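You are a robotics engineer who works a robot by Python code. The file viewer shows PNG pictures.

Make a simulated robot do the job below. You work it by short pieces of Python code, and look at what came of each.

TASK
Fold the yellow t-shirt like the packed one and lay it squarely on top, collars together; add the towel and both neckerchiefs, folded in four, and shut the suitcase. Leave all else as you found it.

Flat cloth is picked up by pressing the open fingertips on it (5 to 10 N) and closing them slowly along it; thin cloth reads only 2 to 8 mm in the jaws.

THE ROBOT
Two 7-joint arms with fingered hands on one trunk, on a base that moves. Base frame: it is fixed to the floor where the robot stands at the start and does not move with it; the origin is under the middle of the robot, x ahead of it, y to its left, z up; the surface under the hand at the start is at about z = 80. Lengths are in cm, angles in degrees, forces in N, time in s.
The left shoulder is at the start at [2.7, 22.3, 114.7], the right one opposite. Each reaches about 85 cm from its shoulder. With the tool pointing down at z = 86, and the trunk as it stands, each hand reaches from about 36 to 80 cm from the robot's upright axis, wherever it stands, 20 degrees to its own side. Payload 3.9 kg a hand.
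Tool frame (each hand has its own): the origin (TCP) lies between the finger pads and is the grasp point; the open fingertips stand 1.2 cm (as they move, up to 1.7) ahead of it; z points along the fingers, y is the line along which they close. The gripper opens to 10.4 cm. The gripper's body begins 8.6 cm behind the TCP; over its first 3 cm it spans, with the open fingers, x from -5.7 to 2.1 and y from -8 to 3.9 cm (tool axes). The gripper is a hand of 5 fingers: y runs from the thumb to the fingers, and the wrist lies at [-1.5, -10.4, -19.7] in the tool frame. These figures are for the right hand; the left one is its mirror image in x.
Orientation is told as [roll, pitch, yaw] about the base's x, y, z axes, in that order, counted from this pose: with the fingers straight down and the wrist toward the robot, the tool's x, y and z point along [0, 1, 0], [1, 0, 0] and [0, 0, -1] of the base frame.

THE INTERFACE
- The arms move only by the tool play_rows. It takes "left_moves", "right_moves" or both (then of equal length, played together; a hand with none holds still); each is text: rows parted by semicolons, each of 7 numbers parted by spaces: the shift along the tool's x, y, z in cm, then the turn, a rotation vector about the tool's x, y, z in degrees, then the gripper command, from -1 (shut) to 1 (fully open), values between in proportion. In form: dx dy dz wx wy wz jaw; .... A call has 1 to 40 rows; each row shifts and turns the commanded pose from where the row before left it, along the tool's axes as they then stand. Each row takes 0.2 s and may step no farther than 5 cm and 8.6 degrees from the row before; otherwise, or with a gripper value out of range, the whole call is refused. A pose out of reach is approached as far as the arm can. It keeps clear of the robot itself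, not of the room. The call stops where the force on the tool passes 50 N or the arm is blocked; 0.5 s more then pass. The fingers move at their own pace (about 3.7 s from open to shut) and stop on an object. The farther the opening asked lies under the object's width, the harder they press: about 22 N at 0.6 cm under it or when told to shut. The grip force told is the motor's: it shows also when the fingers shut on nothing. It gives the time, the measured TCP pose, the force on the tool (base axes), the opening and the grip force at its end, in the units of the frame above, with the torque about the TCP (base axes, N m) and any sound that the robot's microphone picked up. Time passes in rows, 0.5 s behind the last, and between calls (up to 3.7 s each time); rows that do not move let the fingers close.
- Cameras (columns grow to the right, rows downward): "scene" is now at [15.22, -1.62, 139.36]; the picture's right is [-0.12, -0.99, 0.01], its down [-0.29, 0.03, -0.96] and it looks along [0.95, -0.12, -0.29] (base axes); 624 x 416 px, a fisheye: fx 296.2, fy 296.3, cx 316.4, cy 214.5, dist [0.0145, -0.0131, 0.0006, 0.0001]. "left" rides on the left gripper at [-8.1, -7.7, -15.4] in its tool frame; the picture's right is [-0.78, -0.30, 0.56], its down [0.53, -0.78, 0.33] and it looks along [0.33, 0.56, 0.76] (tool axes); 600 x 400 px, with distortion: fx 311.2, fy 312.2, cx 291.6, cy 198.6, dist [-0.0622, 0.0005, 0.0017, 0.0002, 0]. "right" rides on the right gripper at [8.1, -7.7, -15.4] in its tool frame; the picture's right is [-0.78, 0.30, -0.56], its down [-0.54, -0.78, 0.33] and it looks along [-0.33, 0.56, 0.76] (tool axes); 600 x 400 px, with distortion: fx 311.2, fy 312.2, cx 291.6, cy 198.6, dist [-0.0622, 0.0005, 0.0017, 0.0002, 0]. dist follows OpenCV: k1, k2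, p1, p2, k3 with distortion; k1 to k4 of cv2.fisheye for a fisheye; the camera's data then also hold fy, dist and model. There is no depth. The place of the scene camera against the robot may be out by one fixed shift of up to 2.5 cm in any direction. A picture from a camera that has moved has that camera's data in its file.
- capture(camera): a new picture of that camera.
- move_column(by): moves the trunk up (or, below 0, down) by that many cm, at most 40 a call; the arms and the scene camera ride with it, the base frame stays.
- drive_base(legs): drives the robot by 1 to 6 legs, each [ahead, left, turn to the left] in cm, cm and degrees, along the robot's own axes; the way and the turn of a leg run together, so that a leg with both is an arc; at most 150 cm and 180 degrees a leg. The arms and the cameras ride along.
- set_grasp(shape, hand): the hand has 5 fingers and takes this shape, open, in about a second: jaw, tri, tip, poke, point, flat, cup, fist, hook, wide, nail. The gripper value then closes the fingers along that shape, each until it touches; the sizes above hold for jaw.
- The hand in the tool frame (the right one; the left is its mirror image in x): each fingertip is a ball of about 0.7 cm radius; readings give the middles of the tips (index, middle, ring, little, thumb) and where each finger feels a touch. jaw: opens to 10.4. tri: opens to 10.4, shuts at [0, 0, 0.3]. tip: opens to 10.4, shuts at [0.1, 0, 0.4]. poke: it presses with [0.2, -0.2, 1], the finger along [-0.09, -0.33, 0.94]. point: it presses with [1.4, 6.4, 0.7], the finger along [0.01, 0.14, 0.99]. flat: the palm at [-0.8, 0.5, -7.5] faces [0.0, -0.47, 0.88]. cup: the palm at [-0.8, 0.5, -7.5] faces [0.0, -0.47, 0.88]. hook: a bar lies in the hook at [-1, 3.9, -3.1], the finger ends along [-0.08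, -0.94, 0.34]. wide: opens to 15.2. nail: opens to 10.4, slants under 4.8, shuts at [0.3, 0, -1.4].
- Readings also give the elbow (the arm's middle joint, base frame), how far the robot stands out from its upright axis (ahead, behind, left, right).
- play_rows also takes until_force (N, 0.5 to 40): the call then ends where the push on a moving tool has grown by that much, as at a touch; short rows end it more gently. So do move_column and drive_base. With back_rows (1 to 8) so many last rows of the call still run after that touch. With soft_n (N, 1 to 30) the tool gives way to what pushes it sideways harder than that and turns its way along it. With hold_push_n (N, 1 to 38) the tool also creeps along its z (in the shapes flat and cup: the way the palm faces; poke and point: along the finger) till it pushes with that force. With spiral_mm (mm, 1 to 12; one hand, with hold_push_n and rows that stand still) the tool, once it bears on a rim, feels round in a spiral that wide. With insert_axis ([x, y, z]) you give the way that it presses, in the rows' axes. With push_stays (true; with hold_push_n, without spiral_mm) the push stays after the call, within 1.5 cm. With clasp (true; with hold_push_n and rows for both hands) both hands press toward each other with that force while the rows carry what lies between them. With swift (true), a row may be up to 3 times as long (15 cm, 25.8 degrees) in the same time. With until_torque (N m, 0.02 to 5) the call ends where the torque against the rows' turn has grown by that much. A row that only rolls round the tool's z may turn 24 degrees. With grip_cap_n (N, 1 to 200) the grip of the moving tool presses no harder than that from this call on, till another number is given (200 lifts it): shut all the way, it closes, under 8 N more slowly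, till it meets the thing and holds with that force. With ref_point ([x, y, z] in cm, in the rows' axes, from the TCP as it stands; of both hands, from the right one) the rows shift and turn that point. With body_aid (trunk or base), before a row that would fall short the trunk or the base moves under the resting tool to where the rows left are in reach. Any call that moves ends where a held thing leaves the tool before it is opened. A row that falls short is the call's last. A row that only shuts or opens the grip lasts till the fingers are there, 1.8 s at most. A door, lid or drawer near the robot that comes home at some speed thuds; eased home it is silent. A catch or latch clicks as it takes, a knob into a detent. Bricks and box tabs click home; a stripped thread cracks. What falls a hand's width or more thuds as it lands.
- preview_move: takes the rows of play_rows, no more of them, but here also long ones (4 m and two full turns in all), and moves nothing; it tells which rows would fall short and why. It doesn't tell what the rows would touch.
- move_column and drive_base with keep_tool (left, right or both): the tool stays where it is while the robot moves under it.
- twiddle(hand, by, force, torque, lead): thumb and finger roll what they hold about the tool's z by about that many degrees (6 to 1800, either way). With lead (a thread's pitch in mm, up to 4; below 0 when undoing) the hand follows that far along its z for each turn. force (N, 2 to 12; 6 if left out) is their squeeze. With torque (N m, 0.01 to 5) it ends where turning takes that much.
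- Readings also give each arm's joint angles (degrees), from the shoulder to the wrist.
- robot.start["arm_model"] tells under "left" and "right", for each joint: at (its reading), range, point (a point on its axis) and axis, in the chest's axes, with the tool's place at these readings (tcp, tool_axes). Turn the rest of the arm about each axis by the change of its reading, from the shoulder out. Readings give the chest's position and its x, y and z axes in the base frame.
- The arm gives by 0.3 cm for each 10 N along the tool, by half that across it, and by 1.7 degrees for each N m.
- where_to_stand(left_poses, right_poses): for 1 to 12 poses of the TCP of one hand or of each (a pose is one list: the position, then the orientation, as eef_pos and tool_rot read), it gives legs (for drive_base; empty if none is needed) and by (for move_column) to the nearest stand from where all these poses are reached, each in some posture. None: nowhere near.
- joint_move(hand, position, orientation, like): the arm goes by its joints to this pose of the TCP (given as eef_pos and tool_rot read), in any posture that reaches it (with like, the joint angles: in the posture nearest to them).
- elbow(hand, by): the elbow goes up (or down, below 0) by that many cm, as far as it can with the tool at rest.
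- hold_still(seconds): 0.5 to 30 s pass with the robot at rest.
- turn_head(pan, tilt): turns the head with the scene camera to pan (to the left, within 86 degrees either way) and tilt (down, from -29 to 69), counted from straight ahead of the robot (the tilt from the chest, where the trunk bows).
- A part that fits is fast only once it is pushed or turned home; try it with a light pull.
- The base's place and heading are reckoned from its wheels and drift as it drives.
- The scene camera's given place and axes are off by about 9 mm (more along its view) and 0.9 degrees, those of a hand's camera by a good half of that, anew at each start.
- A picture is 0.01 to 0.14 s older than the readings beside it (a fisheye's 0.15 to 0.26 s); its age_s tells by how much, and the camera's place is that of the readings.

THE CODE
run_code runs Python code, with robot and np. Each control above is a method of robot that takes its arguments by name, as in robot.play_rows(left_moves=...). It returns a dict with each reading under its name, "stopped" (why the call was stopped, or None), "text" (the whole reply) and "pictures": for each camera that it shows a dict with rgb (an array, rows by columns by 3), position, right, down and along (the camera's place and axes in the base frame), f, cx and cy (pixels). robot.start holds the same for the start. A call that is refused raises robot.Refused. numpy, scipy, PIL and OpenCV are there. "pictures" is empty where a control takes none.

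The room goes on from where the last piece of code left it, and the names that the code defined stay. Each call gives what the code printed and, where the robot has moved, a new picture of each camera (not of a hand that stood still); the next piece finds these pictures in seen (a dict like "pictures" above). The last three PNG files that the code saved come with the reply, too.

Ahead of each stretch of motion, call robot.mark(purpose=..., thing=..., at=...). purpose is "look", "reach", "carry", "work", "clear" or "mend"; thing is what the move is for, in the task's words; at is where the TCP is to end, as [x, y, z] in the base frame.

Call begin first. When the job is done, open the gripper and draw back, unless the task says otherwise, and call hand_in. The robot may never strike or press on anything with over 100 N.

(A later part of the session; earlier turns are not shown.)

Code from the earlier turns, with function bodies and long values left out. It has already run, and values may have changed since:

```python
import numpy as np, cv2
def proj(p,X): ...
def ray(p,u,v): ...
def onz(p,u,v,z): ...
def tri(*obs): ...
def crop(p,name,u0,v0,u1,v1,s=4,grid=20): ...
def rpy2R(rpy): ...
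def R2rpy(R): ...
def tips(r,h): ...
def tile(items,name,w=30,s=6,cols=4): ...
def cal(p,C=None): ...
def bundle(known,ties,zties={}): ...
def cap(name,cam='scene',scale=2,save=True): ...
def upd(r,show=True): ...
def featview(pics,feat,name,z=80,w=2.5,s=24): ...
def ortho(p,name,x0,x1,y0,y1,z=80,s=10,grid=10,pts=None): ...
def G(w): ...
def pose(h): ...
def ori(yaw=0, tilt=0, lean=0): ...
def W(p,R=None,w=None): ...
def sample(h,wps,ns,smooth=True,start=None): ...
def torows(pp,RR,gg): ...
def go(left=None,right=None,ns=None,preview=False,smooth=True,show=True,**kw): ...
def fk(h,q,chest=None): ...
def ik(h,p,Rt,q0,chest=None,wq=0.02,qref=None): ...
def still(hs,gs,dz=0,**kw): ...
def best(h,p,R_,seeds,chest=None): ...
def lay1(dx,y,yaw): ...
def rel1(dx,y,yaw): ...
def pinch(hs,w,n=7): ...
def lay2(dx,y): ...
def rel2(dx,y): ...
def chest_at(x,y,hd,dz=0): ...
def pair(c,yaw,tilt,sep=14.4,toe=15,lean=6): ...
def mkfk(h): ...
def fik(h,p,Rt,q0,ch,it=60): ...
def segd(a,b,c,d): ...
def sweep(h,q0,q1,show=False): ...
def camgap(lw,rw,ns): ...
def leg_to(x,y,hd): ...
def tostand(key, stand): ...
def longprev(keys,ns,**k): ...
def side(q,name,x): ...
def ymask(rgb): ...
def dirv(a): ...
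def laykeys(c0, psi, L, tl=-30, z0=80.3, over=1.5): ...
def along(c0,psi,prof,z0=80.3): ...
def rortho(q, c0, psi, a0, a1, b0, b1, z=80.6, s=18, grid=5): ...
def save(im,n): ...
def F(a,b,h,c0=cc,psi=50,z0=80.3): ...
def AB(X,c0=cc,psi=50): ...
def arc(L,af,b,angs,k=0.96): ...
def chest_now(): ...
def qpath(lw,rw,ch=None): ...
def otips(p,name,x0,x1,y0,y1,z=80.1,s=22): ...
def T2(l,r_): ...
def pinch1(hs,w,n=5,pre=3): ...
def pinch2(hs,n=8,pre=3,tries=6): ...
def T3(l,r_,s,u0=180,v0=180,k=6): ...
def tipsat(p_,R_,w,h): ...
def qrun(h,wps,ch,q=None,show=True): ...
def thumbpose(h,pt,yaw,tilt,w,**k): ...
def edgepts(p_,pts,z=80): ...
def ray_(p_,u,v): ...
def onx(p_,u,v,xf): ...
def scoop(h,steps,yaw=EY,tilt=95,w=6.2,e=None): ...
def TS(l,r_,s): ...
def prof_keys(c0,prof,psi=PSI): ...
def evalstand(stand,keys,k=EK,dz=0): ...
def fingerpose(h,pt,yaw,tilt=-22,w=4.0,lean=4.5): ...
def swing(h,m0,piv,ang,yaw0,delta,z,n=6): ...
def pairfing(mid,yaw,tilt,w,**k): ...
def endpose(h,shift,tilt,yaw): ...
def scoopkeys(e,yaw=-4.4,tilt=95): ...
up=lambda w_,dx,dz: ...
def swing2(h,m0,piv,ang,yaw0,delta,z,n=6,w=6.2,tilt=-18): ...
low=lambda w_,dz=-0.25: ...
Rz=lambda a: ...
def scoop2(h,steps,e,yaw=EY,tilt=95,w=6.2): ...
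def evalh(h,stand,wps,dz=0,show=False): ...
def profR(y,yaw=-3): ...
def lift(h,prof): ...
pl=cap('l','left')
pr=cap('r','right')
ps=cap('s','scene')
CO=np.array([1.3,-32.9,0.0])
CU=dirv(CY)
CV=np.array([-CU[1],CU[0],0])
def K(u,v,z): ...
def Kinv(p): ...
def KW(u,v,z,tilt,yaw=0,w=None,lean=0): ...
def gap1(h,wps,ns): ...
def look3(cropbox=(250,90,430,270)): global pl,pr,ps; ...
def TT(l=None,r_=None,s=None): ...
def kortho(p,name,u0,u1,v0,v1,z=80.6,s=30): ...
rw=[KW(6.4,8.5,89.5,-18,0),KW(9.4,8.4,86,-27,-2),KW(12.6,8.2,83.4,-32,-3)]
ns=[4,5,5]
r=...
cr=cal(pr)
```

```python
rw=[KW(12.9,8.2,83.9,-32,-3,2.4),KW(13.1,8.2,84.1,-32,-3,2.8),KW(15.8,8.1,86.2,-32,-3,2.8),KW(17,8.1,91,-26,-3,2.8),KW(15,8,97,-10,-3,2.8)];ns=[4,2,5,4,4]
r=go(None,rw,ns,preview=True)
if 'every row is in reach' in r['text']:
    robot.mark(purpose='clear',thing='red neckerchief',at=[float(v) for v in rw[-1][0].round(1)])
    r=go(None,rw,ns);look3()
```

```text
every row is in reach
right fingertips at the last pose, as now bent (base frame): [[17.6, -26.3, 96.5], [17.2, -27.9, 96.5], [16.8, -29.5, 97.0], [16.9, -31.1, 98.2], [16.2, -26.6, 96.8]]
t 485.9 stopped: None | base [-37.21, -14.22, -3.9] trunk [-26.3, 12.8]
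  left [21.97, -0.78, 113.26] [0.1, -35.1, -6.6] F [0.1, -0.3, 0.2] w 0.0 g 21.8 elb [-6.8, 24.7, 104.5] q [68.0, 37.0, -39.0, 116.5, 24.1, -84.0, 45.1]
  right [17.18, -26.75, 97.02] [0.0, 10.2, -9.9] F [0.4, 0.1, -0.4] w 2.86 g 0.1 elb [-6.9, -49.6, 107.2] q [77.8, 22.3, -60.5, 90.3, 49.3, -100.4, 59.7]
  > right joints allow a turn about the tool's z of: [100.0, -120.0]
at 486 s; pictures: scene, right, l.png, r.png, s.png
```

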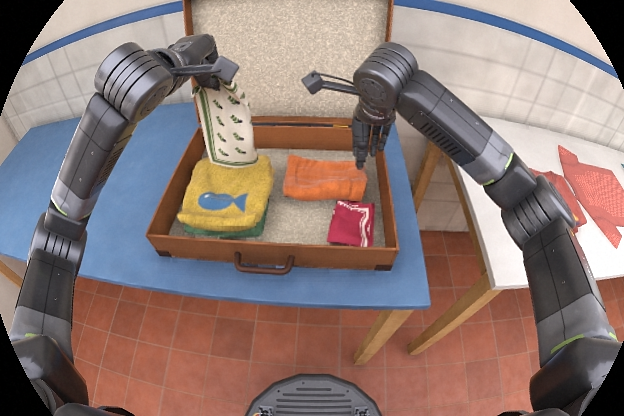

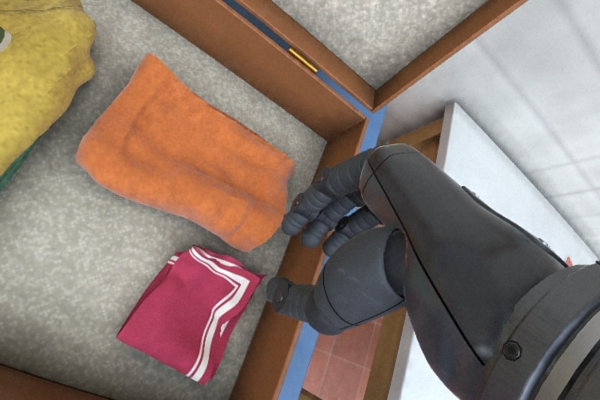

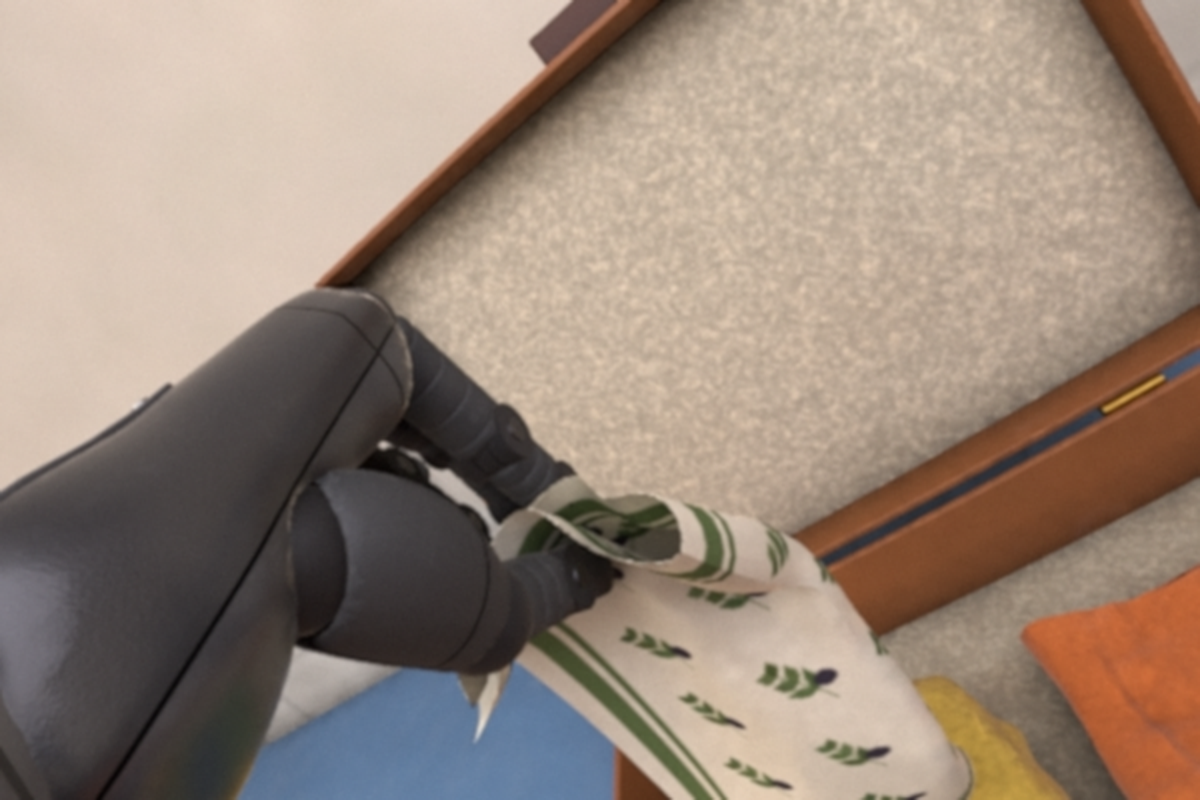

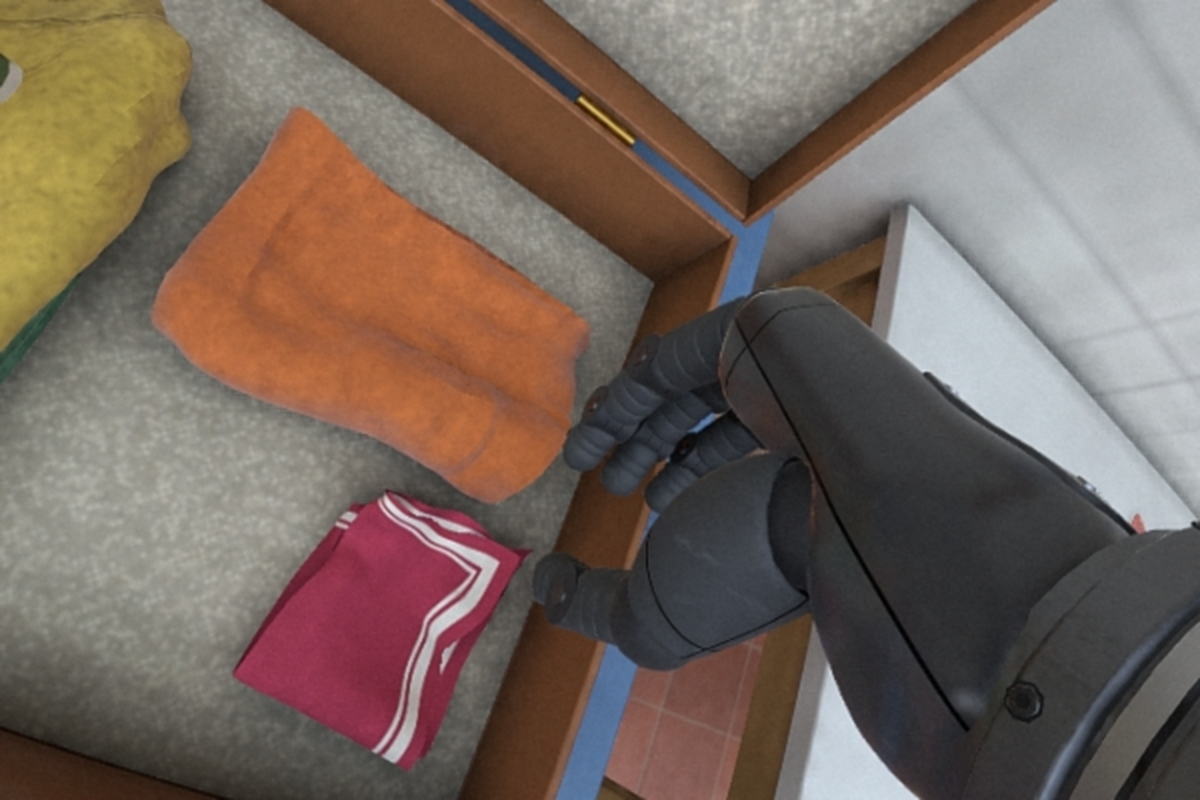

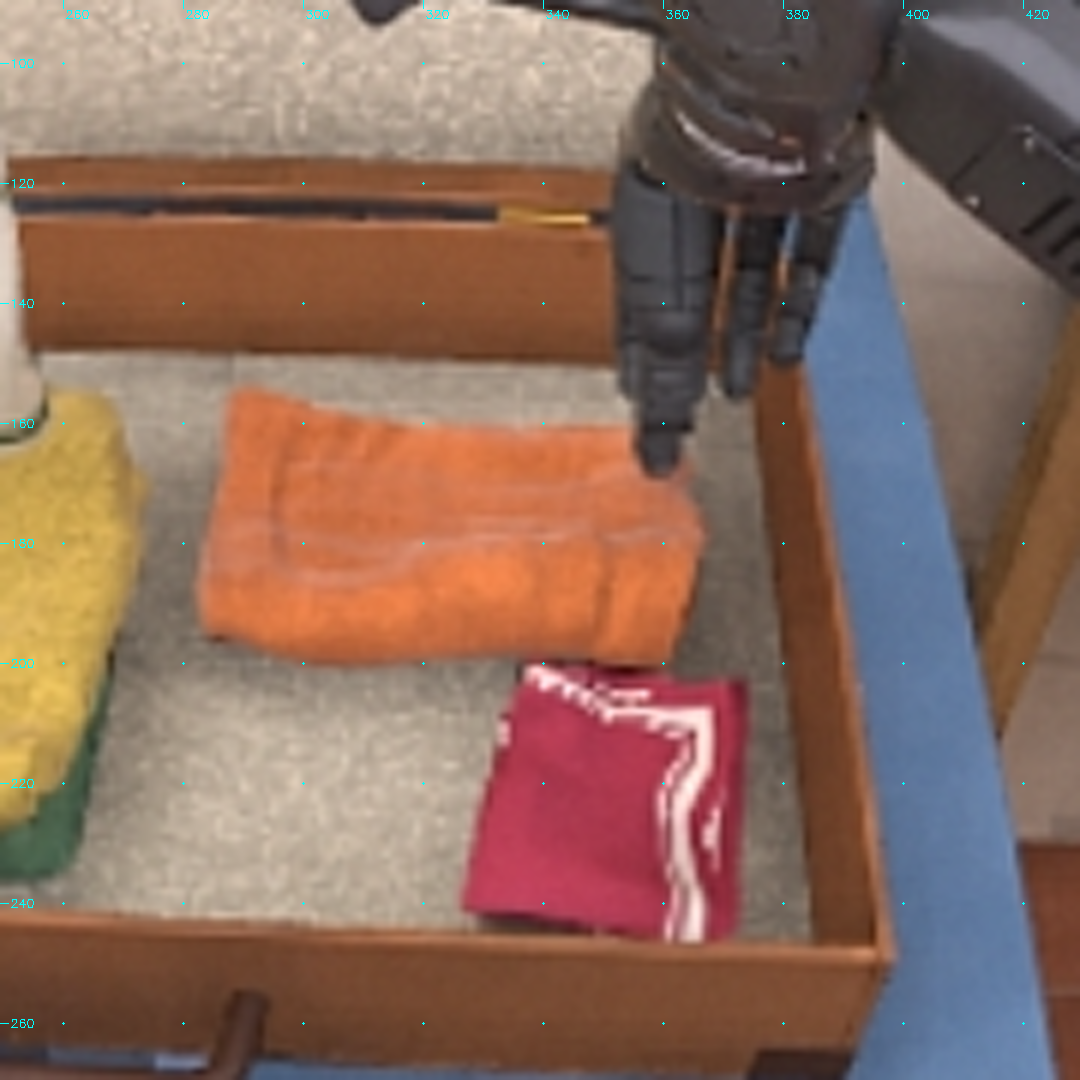

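```python
lw=[KW(16,27,112.5,29,0),KW(15,19.4,110,21,0),KW(15,19.4,105.8,15,0)]
rw=[KW(10,-2,101,0,10,4),KW(4,-10,102,8,22,5),KW(3,-12,102,10,25,5)];ns=[5,5,4]
print(camgap(lw,rw,ns))
rest=[KW(13,19.4,101,5,0),KW(5.5,19.4,93,-10),KW(6,19.4,88,-22),KW(12,19.4,83.5,-32)]
qpath(lw+rest,rw)
r=go(lw,rw,ns,preview=True)
if 'every row is in reach' in r['text'] and camgap(lw,rw,ns).min()>8:
    robot.mark(purpose='carry',thing='white neckerchief',at=[float(v) for v in lw[-1][0].round(1)])
    r=go(lw,rw,ns);look3((220,90,400,270))
```

```text
[15.5 14.8 14.5 14.4 14.8 15.4 16.2 17.1 18.1 19.4 21.  22.1 23.1 23.9
 24.4]
left [ 20.4  -8.  112.5] [ 85.  33. -61. 113.  31. -88.  61.] 0.0 27.0 elb [ -4.  22. 112.]
left [ 18.5 -15.4 110. ] [103.  25. -82. 106.  44. -86.  77.] 0.0 29.0 elb [ -2.  18. 120.]
left [ 18.5 -15.4 105.8] [106.  25. -92. 103.  51. -80.  81.] 0.0 35.0 elb [ -2.  18. 121.]
left [ 16.5 -15.2 101. ] [106.  24. -96. 102.  60. -77.  80.] 0.0 38.0 elb [ -2.  17. 121.]
left [  9.  -14.3  93. ] [ 102.   25. -101.  108.   68.  -77.   84.] 0.0 36.0 elb [ -2.  18. 119.]
left [  9.5 -14.3  88. ] [  96.   22. -101.   95.   77.  -75.   74.] 0.0 40.0 elb [ -1.  16. 116.]
left [ 15.5 -15.   83.5] [ 89.  12. -99.  65.  86. -76.  52.] 0.0 35.0 elb [ -0.  10. 112.]
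right [ 11.  -36.1 101. ] [ 88.  51. -71. 115.  62. -83.  54.] 0.0 29.0 elb [-16. -62. 113.]
right [  4.1 -43.3 102. ] [ 83.  78. -66. 129.  71. -64.  36.] 0.0 15.0 elb [-29. -69. 114.]
right [  2.9 -45.2 102. ] [ 81.  84. -66. 130.  76. -57.  28.] 0.0 14.0 elb [-33. -69. 114.]
every row is in reach
left fingertips at the last pose, as now bent (base frame): [[18.7, -16.0, 105.5], [18.9, -14.6, 105.4], [18.8, -12.8, 105.9], [22.6, -11.7, 108.1], [17.4, -15.5, 105.2]]
right fingertips at the last pose, as now bent (base frame): [[4.8, -44.0, 102.0], [5.4, -45.6, 102.0], [5.9, -47.2, 102.5], [6.3, -48.5, 103.7], [1.0, -45.9, 101.4]]
t 489.8 stopped: None | base [-37.21, -14.22, -3.9] trunk [-26.3, 12.8]
  left [18.49, -15.46, 105.85] [-0.1, -15.2, -6.8] F [-0.2, 0.5, 0.2] w 0.0 g 22.3 elb [-2.2, 11.9, 104.4] q [72.4, 13.7, -49.8, 103.6, 23.6, -101.6, 51.8]
  right [2.95, -45.22, 102.09] [-0.1, -9.7, 18.4] F [0.2, 0.0, 0.0] w 4.95 g 0.2 elb [-32.3, -69.2, 112.1] q [56.9, 80.9, -39.3, 129.8, 74.9, -62.2, 27.1]
  > left joints allow a turn about the tool's z of: [170.0, -130.0]
  > right joints allow a turn about the tool's z of: [130.0, -200.0]
at 490 s; pictures: scene, right, left, l.png, r.png, s.png
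```

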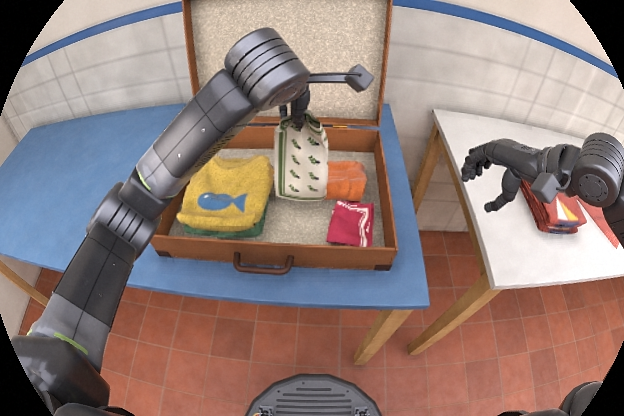

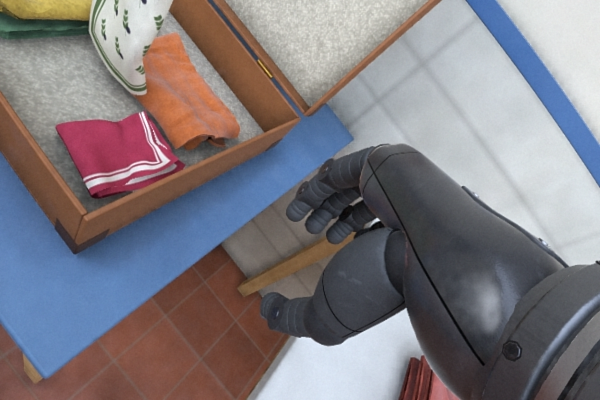

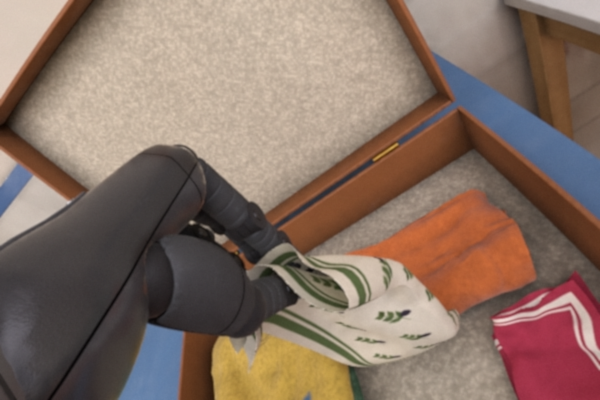

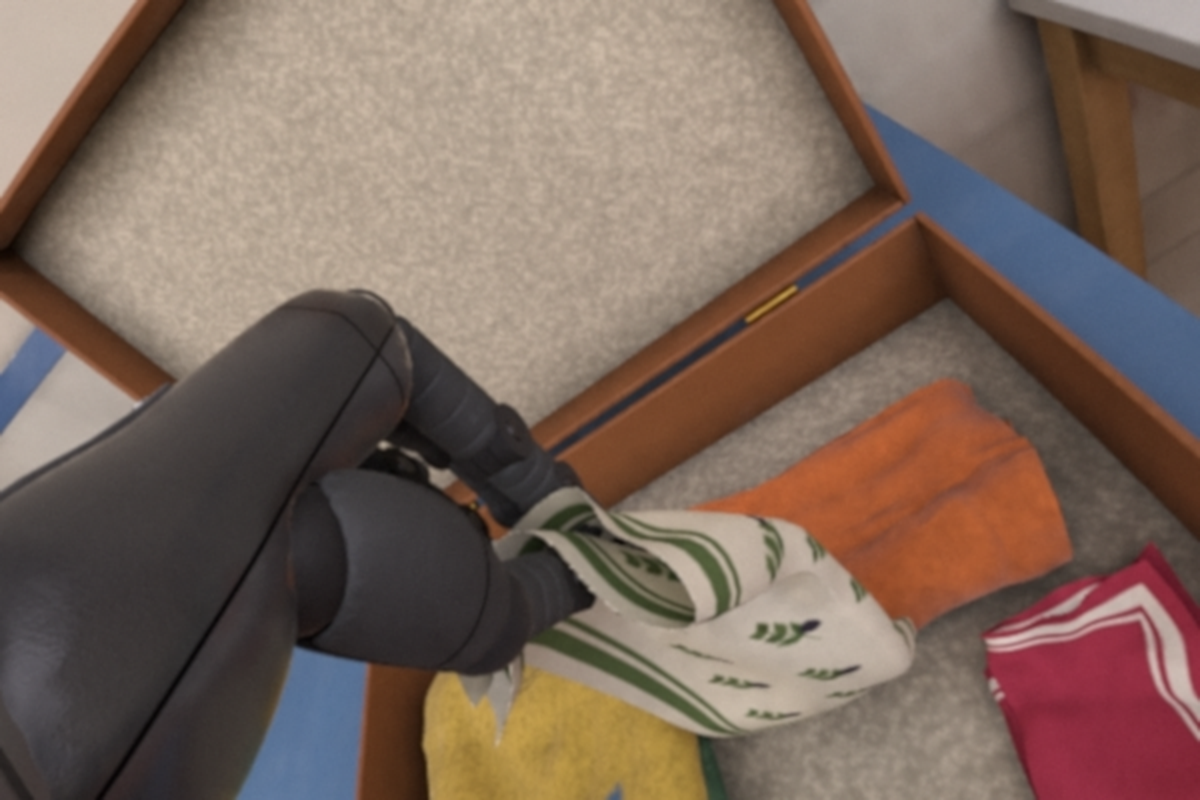

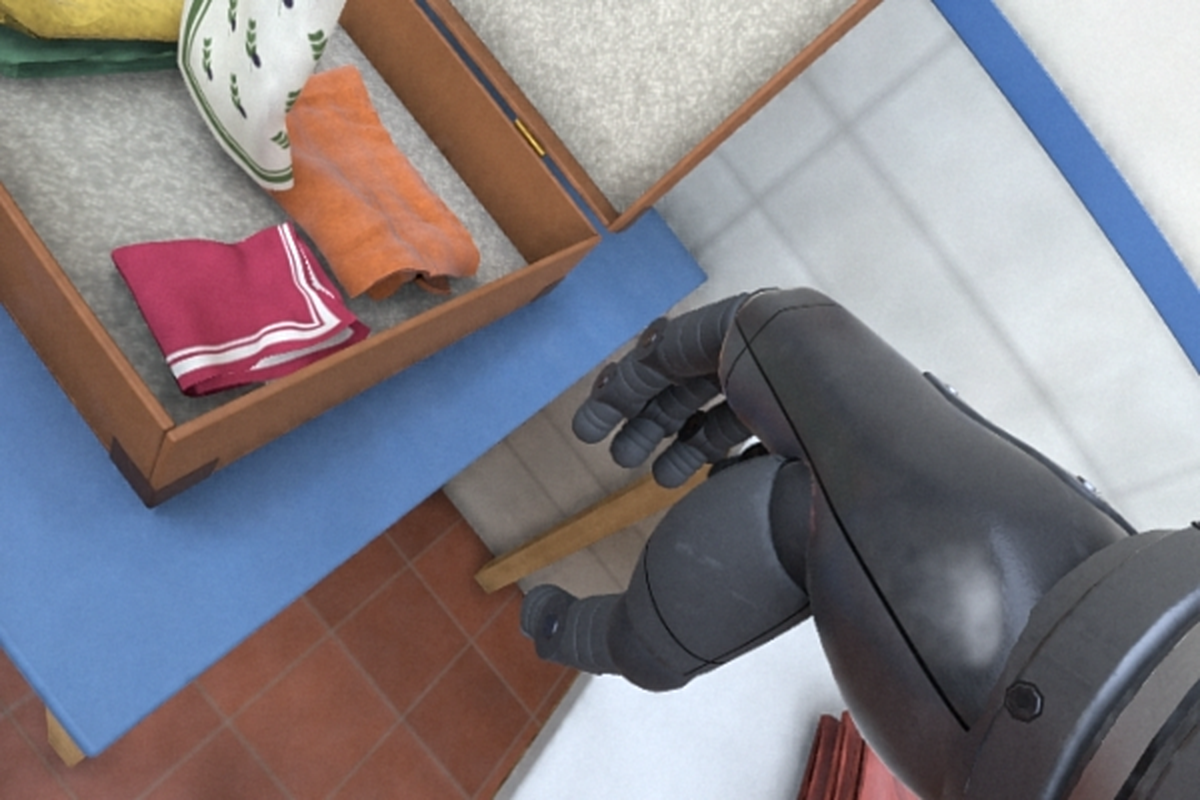

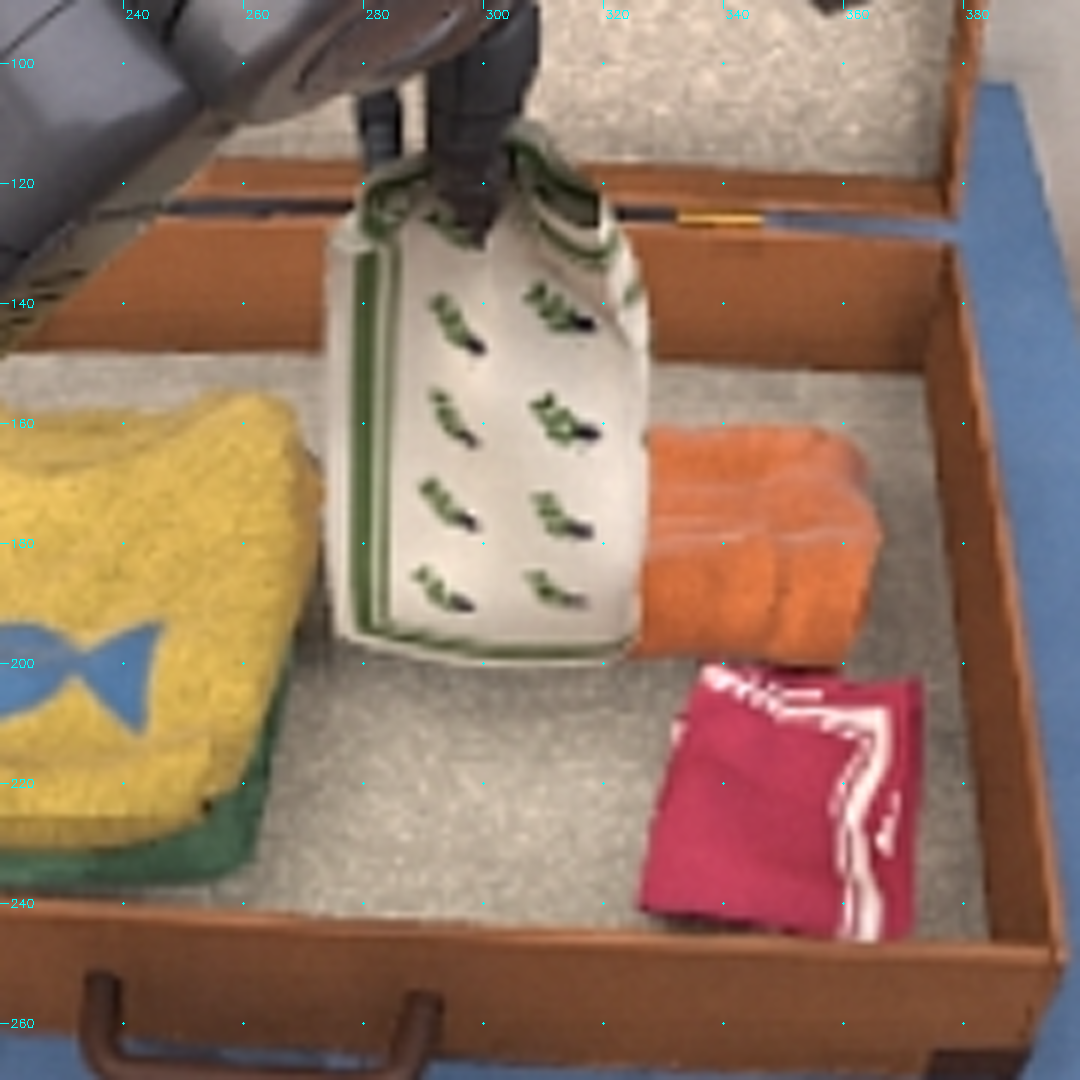

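```python
def TT(l=None,r_=None,s=None):
    p,e=T3(l,r_,s,220,90,6);return Kinv(p),np.abs(np.array(e)).max().round(1)
print('R corner',TT((915,650),(283,190),(636,648)))
print('L corner',TT((728,740),(178,55),(338,638)),TT((728,740),None,(338,638)))
print('sprig R',TT((845,695),(238,110),(578,602)))
print('sprig L',TT((790,715),(208,75),(465,605)))
print('lip R',TT((695,622),None,(605,235)))
print('red corners',TT((985,635),(288,223),(702,666)),TT((1150,545),(370,331),(922,679)),TT(None,(111,251),(640,908)))
print('tcp',Kinv(pose('left')[0]))
```

```text
R corner (array([16.5, 14.3, 83.2]), np.float64(4.6))
L corner (array([15.6, 25.6, 84.1]), np.float64(2.5)) (array([15.5, 25.7, 84. ]), np.float64(0.4))
sprig R (array([13.9, 16.9, 88.4]), np.float64(9.0))
sprig L (array([14.4, 20.6, 87.3]), np.float64(1.8))
lip R (array([ 10.1,  15.6, 107.2]), np.float64(4.8))
red corners (array([15.4, 11.5, 83.4]), np.float64(0.7)) (array([16.3,  2.8, 82.2]), np.float64(0.9)) (array([ 5.4, 13.6, 81.7]), np.float64(0.6))
tcp [ 15.   19.3 105.8]
at 490 s; pictures: none, as the robot has not moved
```

```python
lw=[KW(16.3,19.6,103.8,15,1),KW(12.6,19.6,101.7,9,1),KW(9.7,19.6,99.4,1,1),KW(5.8,19.6,94.3,-14,1)];ns=[3,5,4,6]
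r=go(lw,None,ns,preview=True)
if 'every row is in reach' in r['text']:
    robot.mark(purpose='work',thing='white neckerchief',at=[float(v) for v in lw[-1][0].round(1)])
    r=go(lw,None,ns);look3((220,90,400,270))
```

```text
every row is in reach
left fingertips at the last pose, as now bent (base frame): [[9.4, -14.7, 93.9], [9.5, -13.3, 93.8], [9.6, -11.5, 94.3], [14.0, -10.3, 94.5], [8.0, -14.1, 94.2]]
t 494.1 stopped: None | base [-37.21, -14.22, -3.9] trunk [-26.3, 12.8]
  left [9.27, -14.13, 94.33] [0.3, 14.1, -5.7] F [0.0, 0.6, 0.3] w 0.0 g 22.3 elb [-3.0, 14.4, 103.0] q [70.1, 18.3, -58.5, 103.9, 48.7, -108.6, 64.2]
  right [3.02, -45.23, 102.08] [-0.1, -9.7, 18.4] F [0.4, -0.1, -0.1] w 4.95 g 0.1 elb [-32.2, -69.2, 112.0] q [57.0, 80.7, -39.2, 129.6, 75.0, -62.4, 27.0]
  > left joints allow a turn about the tool's z of: [150.0, -120.0]
at 494 s; pictures: scene, left, l.png, r.png, s.png
```

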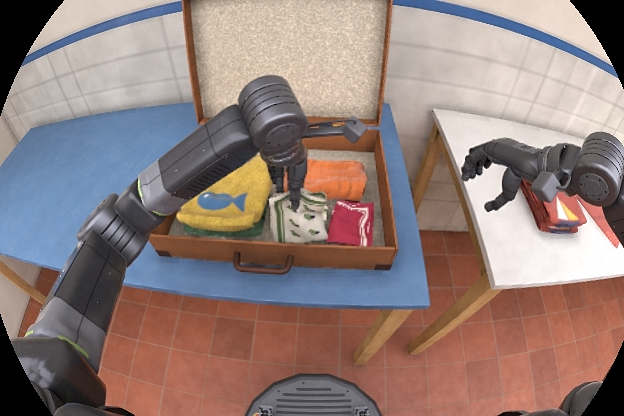

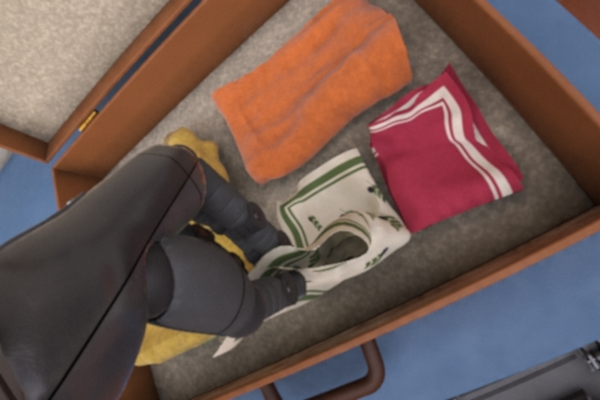

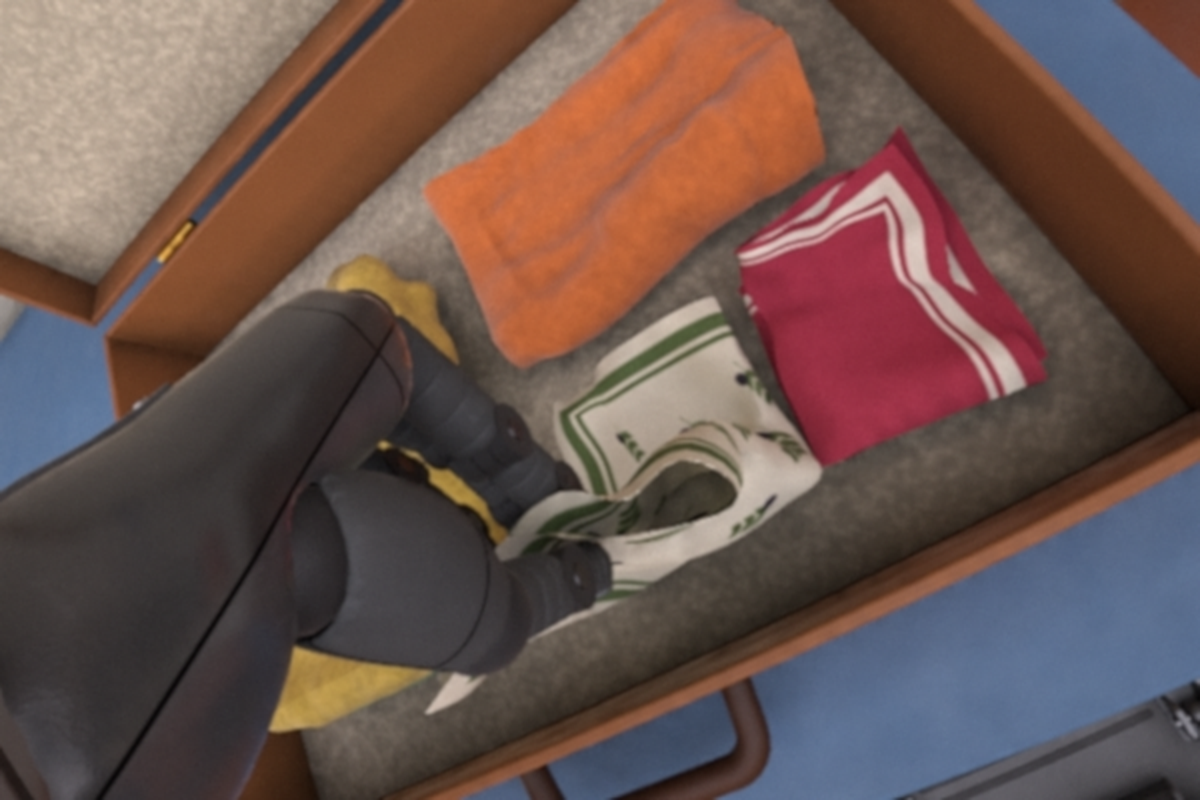

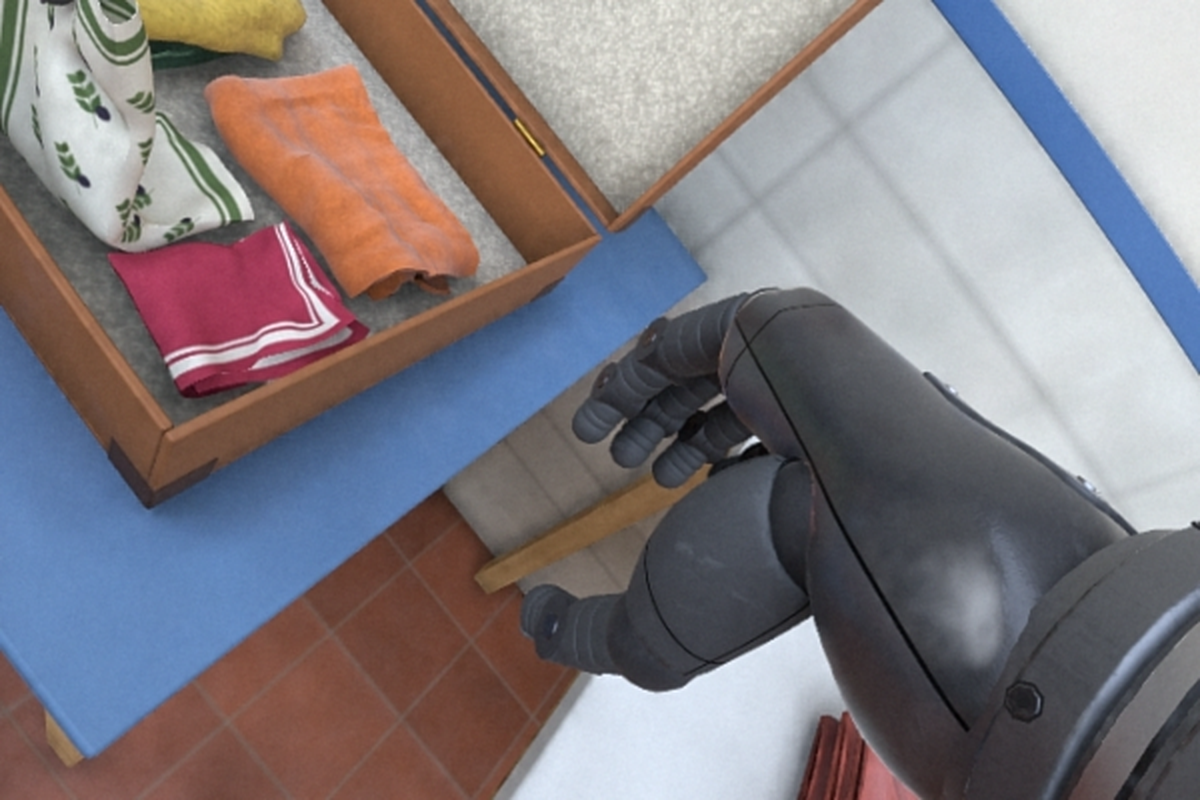

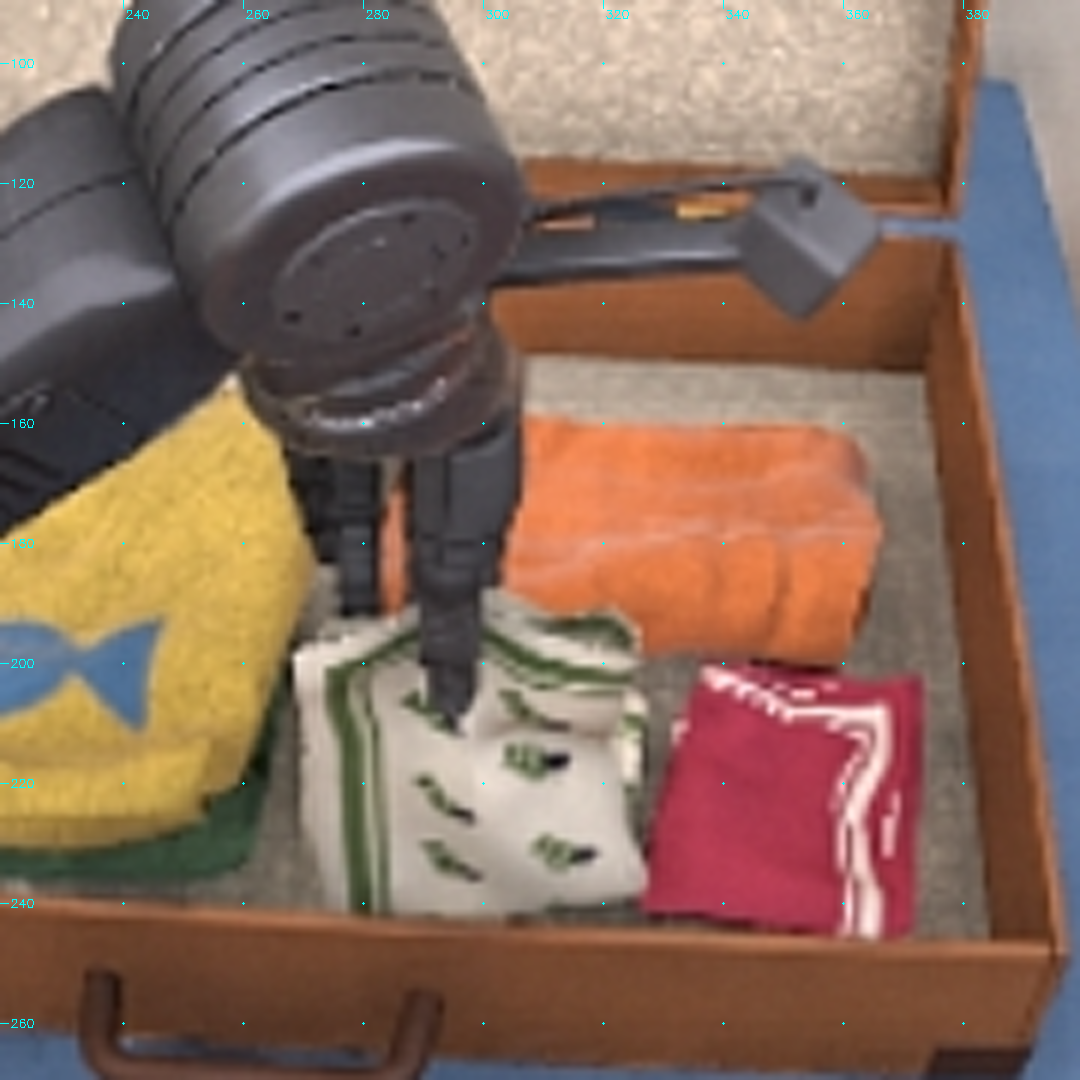

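```python
cl=cal(pl)
print('R corner',TT((715,296),(254,218),None))
for n,a,z in [('R corner',(715,296),82),('mid',(600,365),81.3),('L corner',(555,402),80.8),('L stripe',(562,412),80.8),('L stripe2',(600,492),80.8),('R side',(770,395),81.8),('R side2',(820,470),82)]:
    print(n,Kinv(onz(cl,a[0]/2,a[1]/2,z)))
print('lip spine',TT((738,490),(125,38),(636,655)))
print('lip left corner',TT((428,712),None,(296,655)))
print('tcp',Kinv(pose('left')[0]))
crop(pl,'l',200,120,440,370,4)
```

```text
R corner (array([14.8, 13.6, 81.6]), np.float64(1.3))
R corner [14.5 13.6 82. ]
mid [15.2 20.6 81.3]
L corner [15.1 24.1 80.8]
L stripe [14.3 23.9 80.8]
L stripe2 [ 9.4 23.9 80.8]
R side [ 9.  13.9 81.8]
R side2 [ 5.1 13.7 82. ]
lip spine (array([ 4.6, 14.1, 96. ]), np.float64(6.6))
lip left corner (array([ 3. , 23.7, 97.3]), np.float64(0.4))
tcp [ 5.7 19.6 94.3]
at 494 s; pictures: l.png
```

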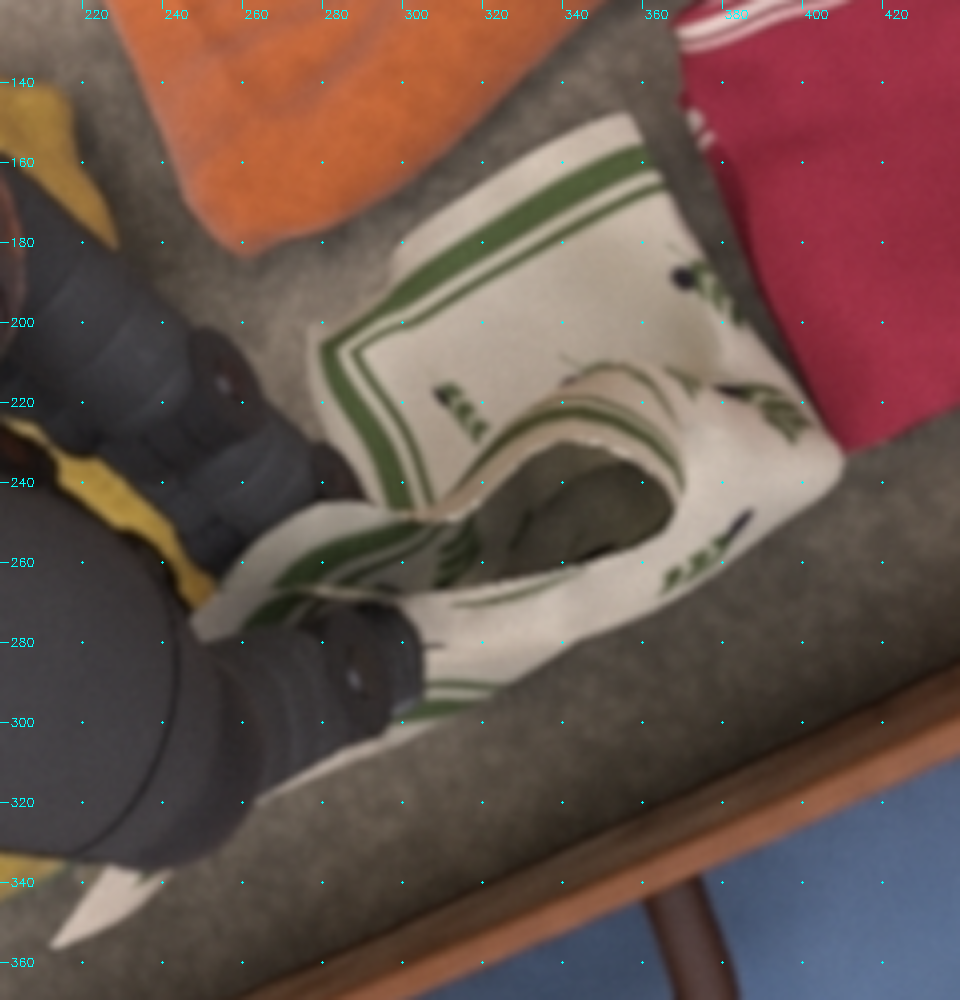

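```python
lw=[KW(5.8,19.5,90.5,-23,0),KW(8.0,19.3,86.6,-32,0),KW(10.9,19.1,83.9,-38,0)];ns=[4,5,5]
r=go(lw,None,ns,preview=True)
if 'every row is in reach' in r['text']:
    robot.mark(purpose='work',thing='white neckerchief',at=[float(v) for v in lw[-1][0].round(1)])
    r=go(lw,None,ns);look3((220,90,400,270))
```

```text
every row is in reach
left fingertips at the last pose, as now bent (base frame): [[14.3, -15.7, 83.5], [14.4, -14.3, 83.4], [14.7, -12.6, 83.9], [18.8, -11.4, 82.3], [13.2, -15.2, 84.3]]
t 497.4 stopped: None | base [-37.21, -14.22, -3.9] trunk [-26.3, 12.8]
  left [14.37, -15.27, 83.9] [-0.5, 38.1, -7.1] F [-0.3, 0.7, 0.6] w 0.0 g 21.7 elb [-2.1, 8.4, 103.6] q [72.4, 8.0, -66.4, 60.8, 62.8, -96.8, 44.1]
  right [3.05, -45.26, 102.05] [-0.1, -9.7, 18.4] F [0.3, -0.2, -0.1] w 4.95 g 0.0 elb [-32.2, -69.2, 112.0] q [57.1, 80.7, -39.1, 129.7, 75.0, -62.5, 27.1]
  > left joints allow a turn about the tool's z of: [70.0, -60.0]
at 498 s; pictures: scene, left, l.png, r.png, s.png
```

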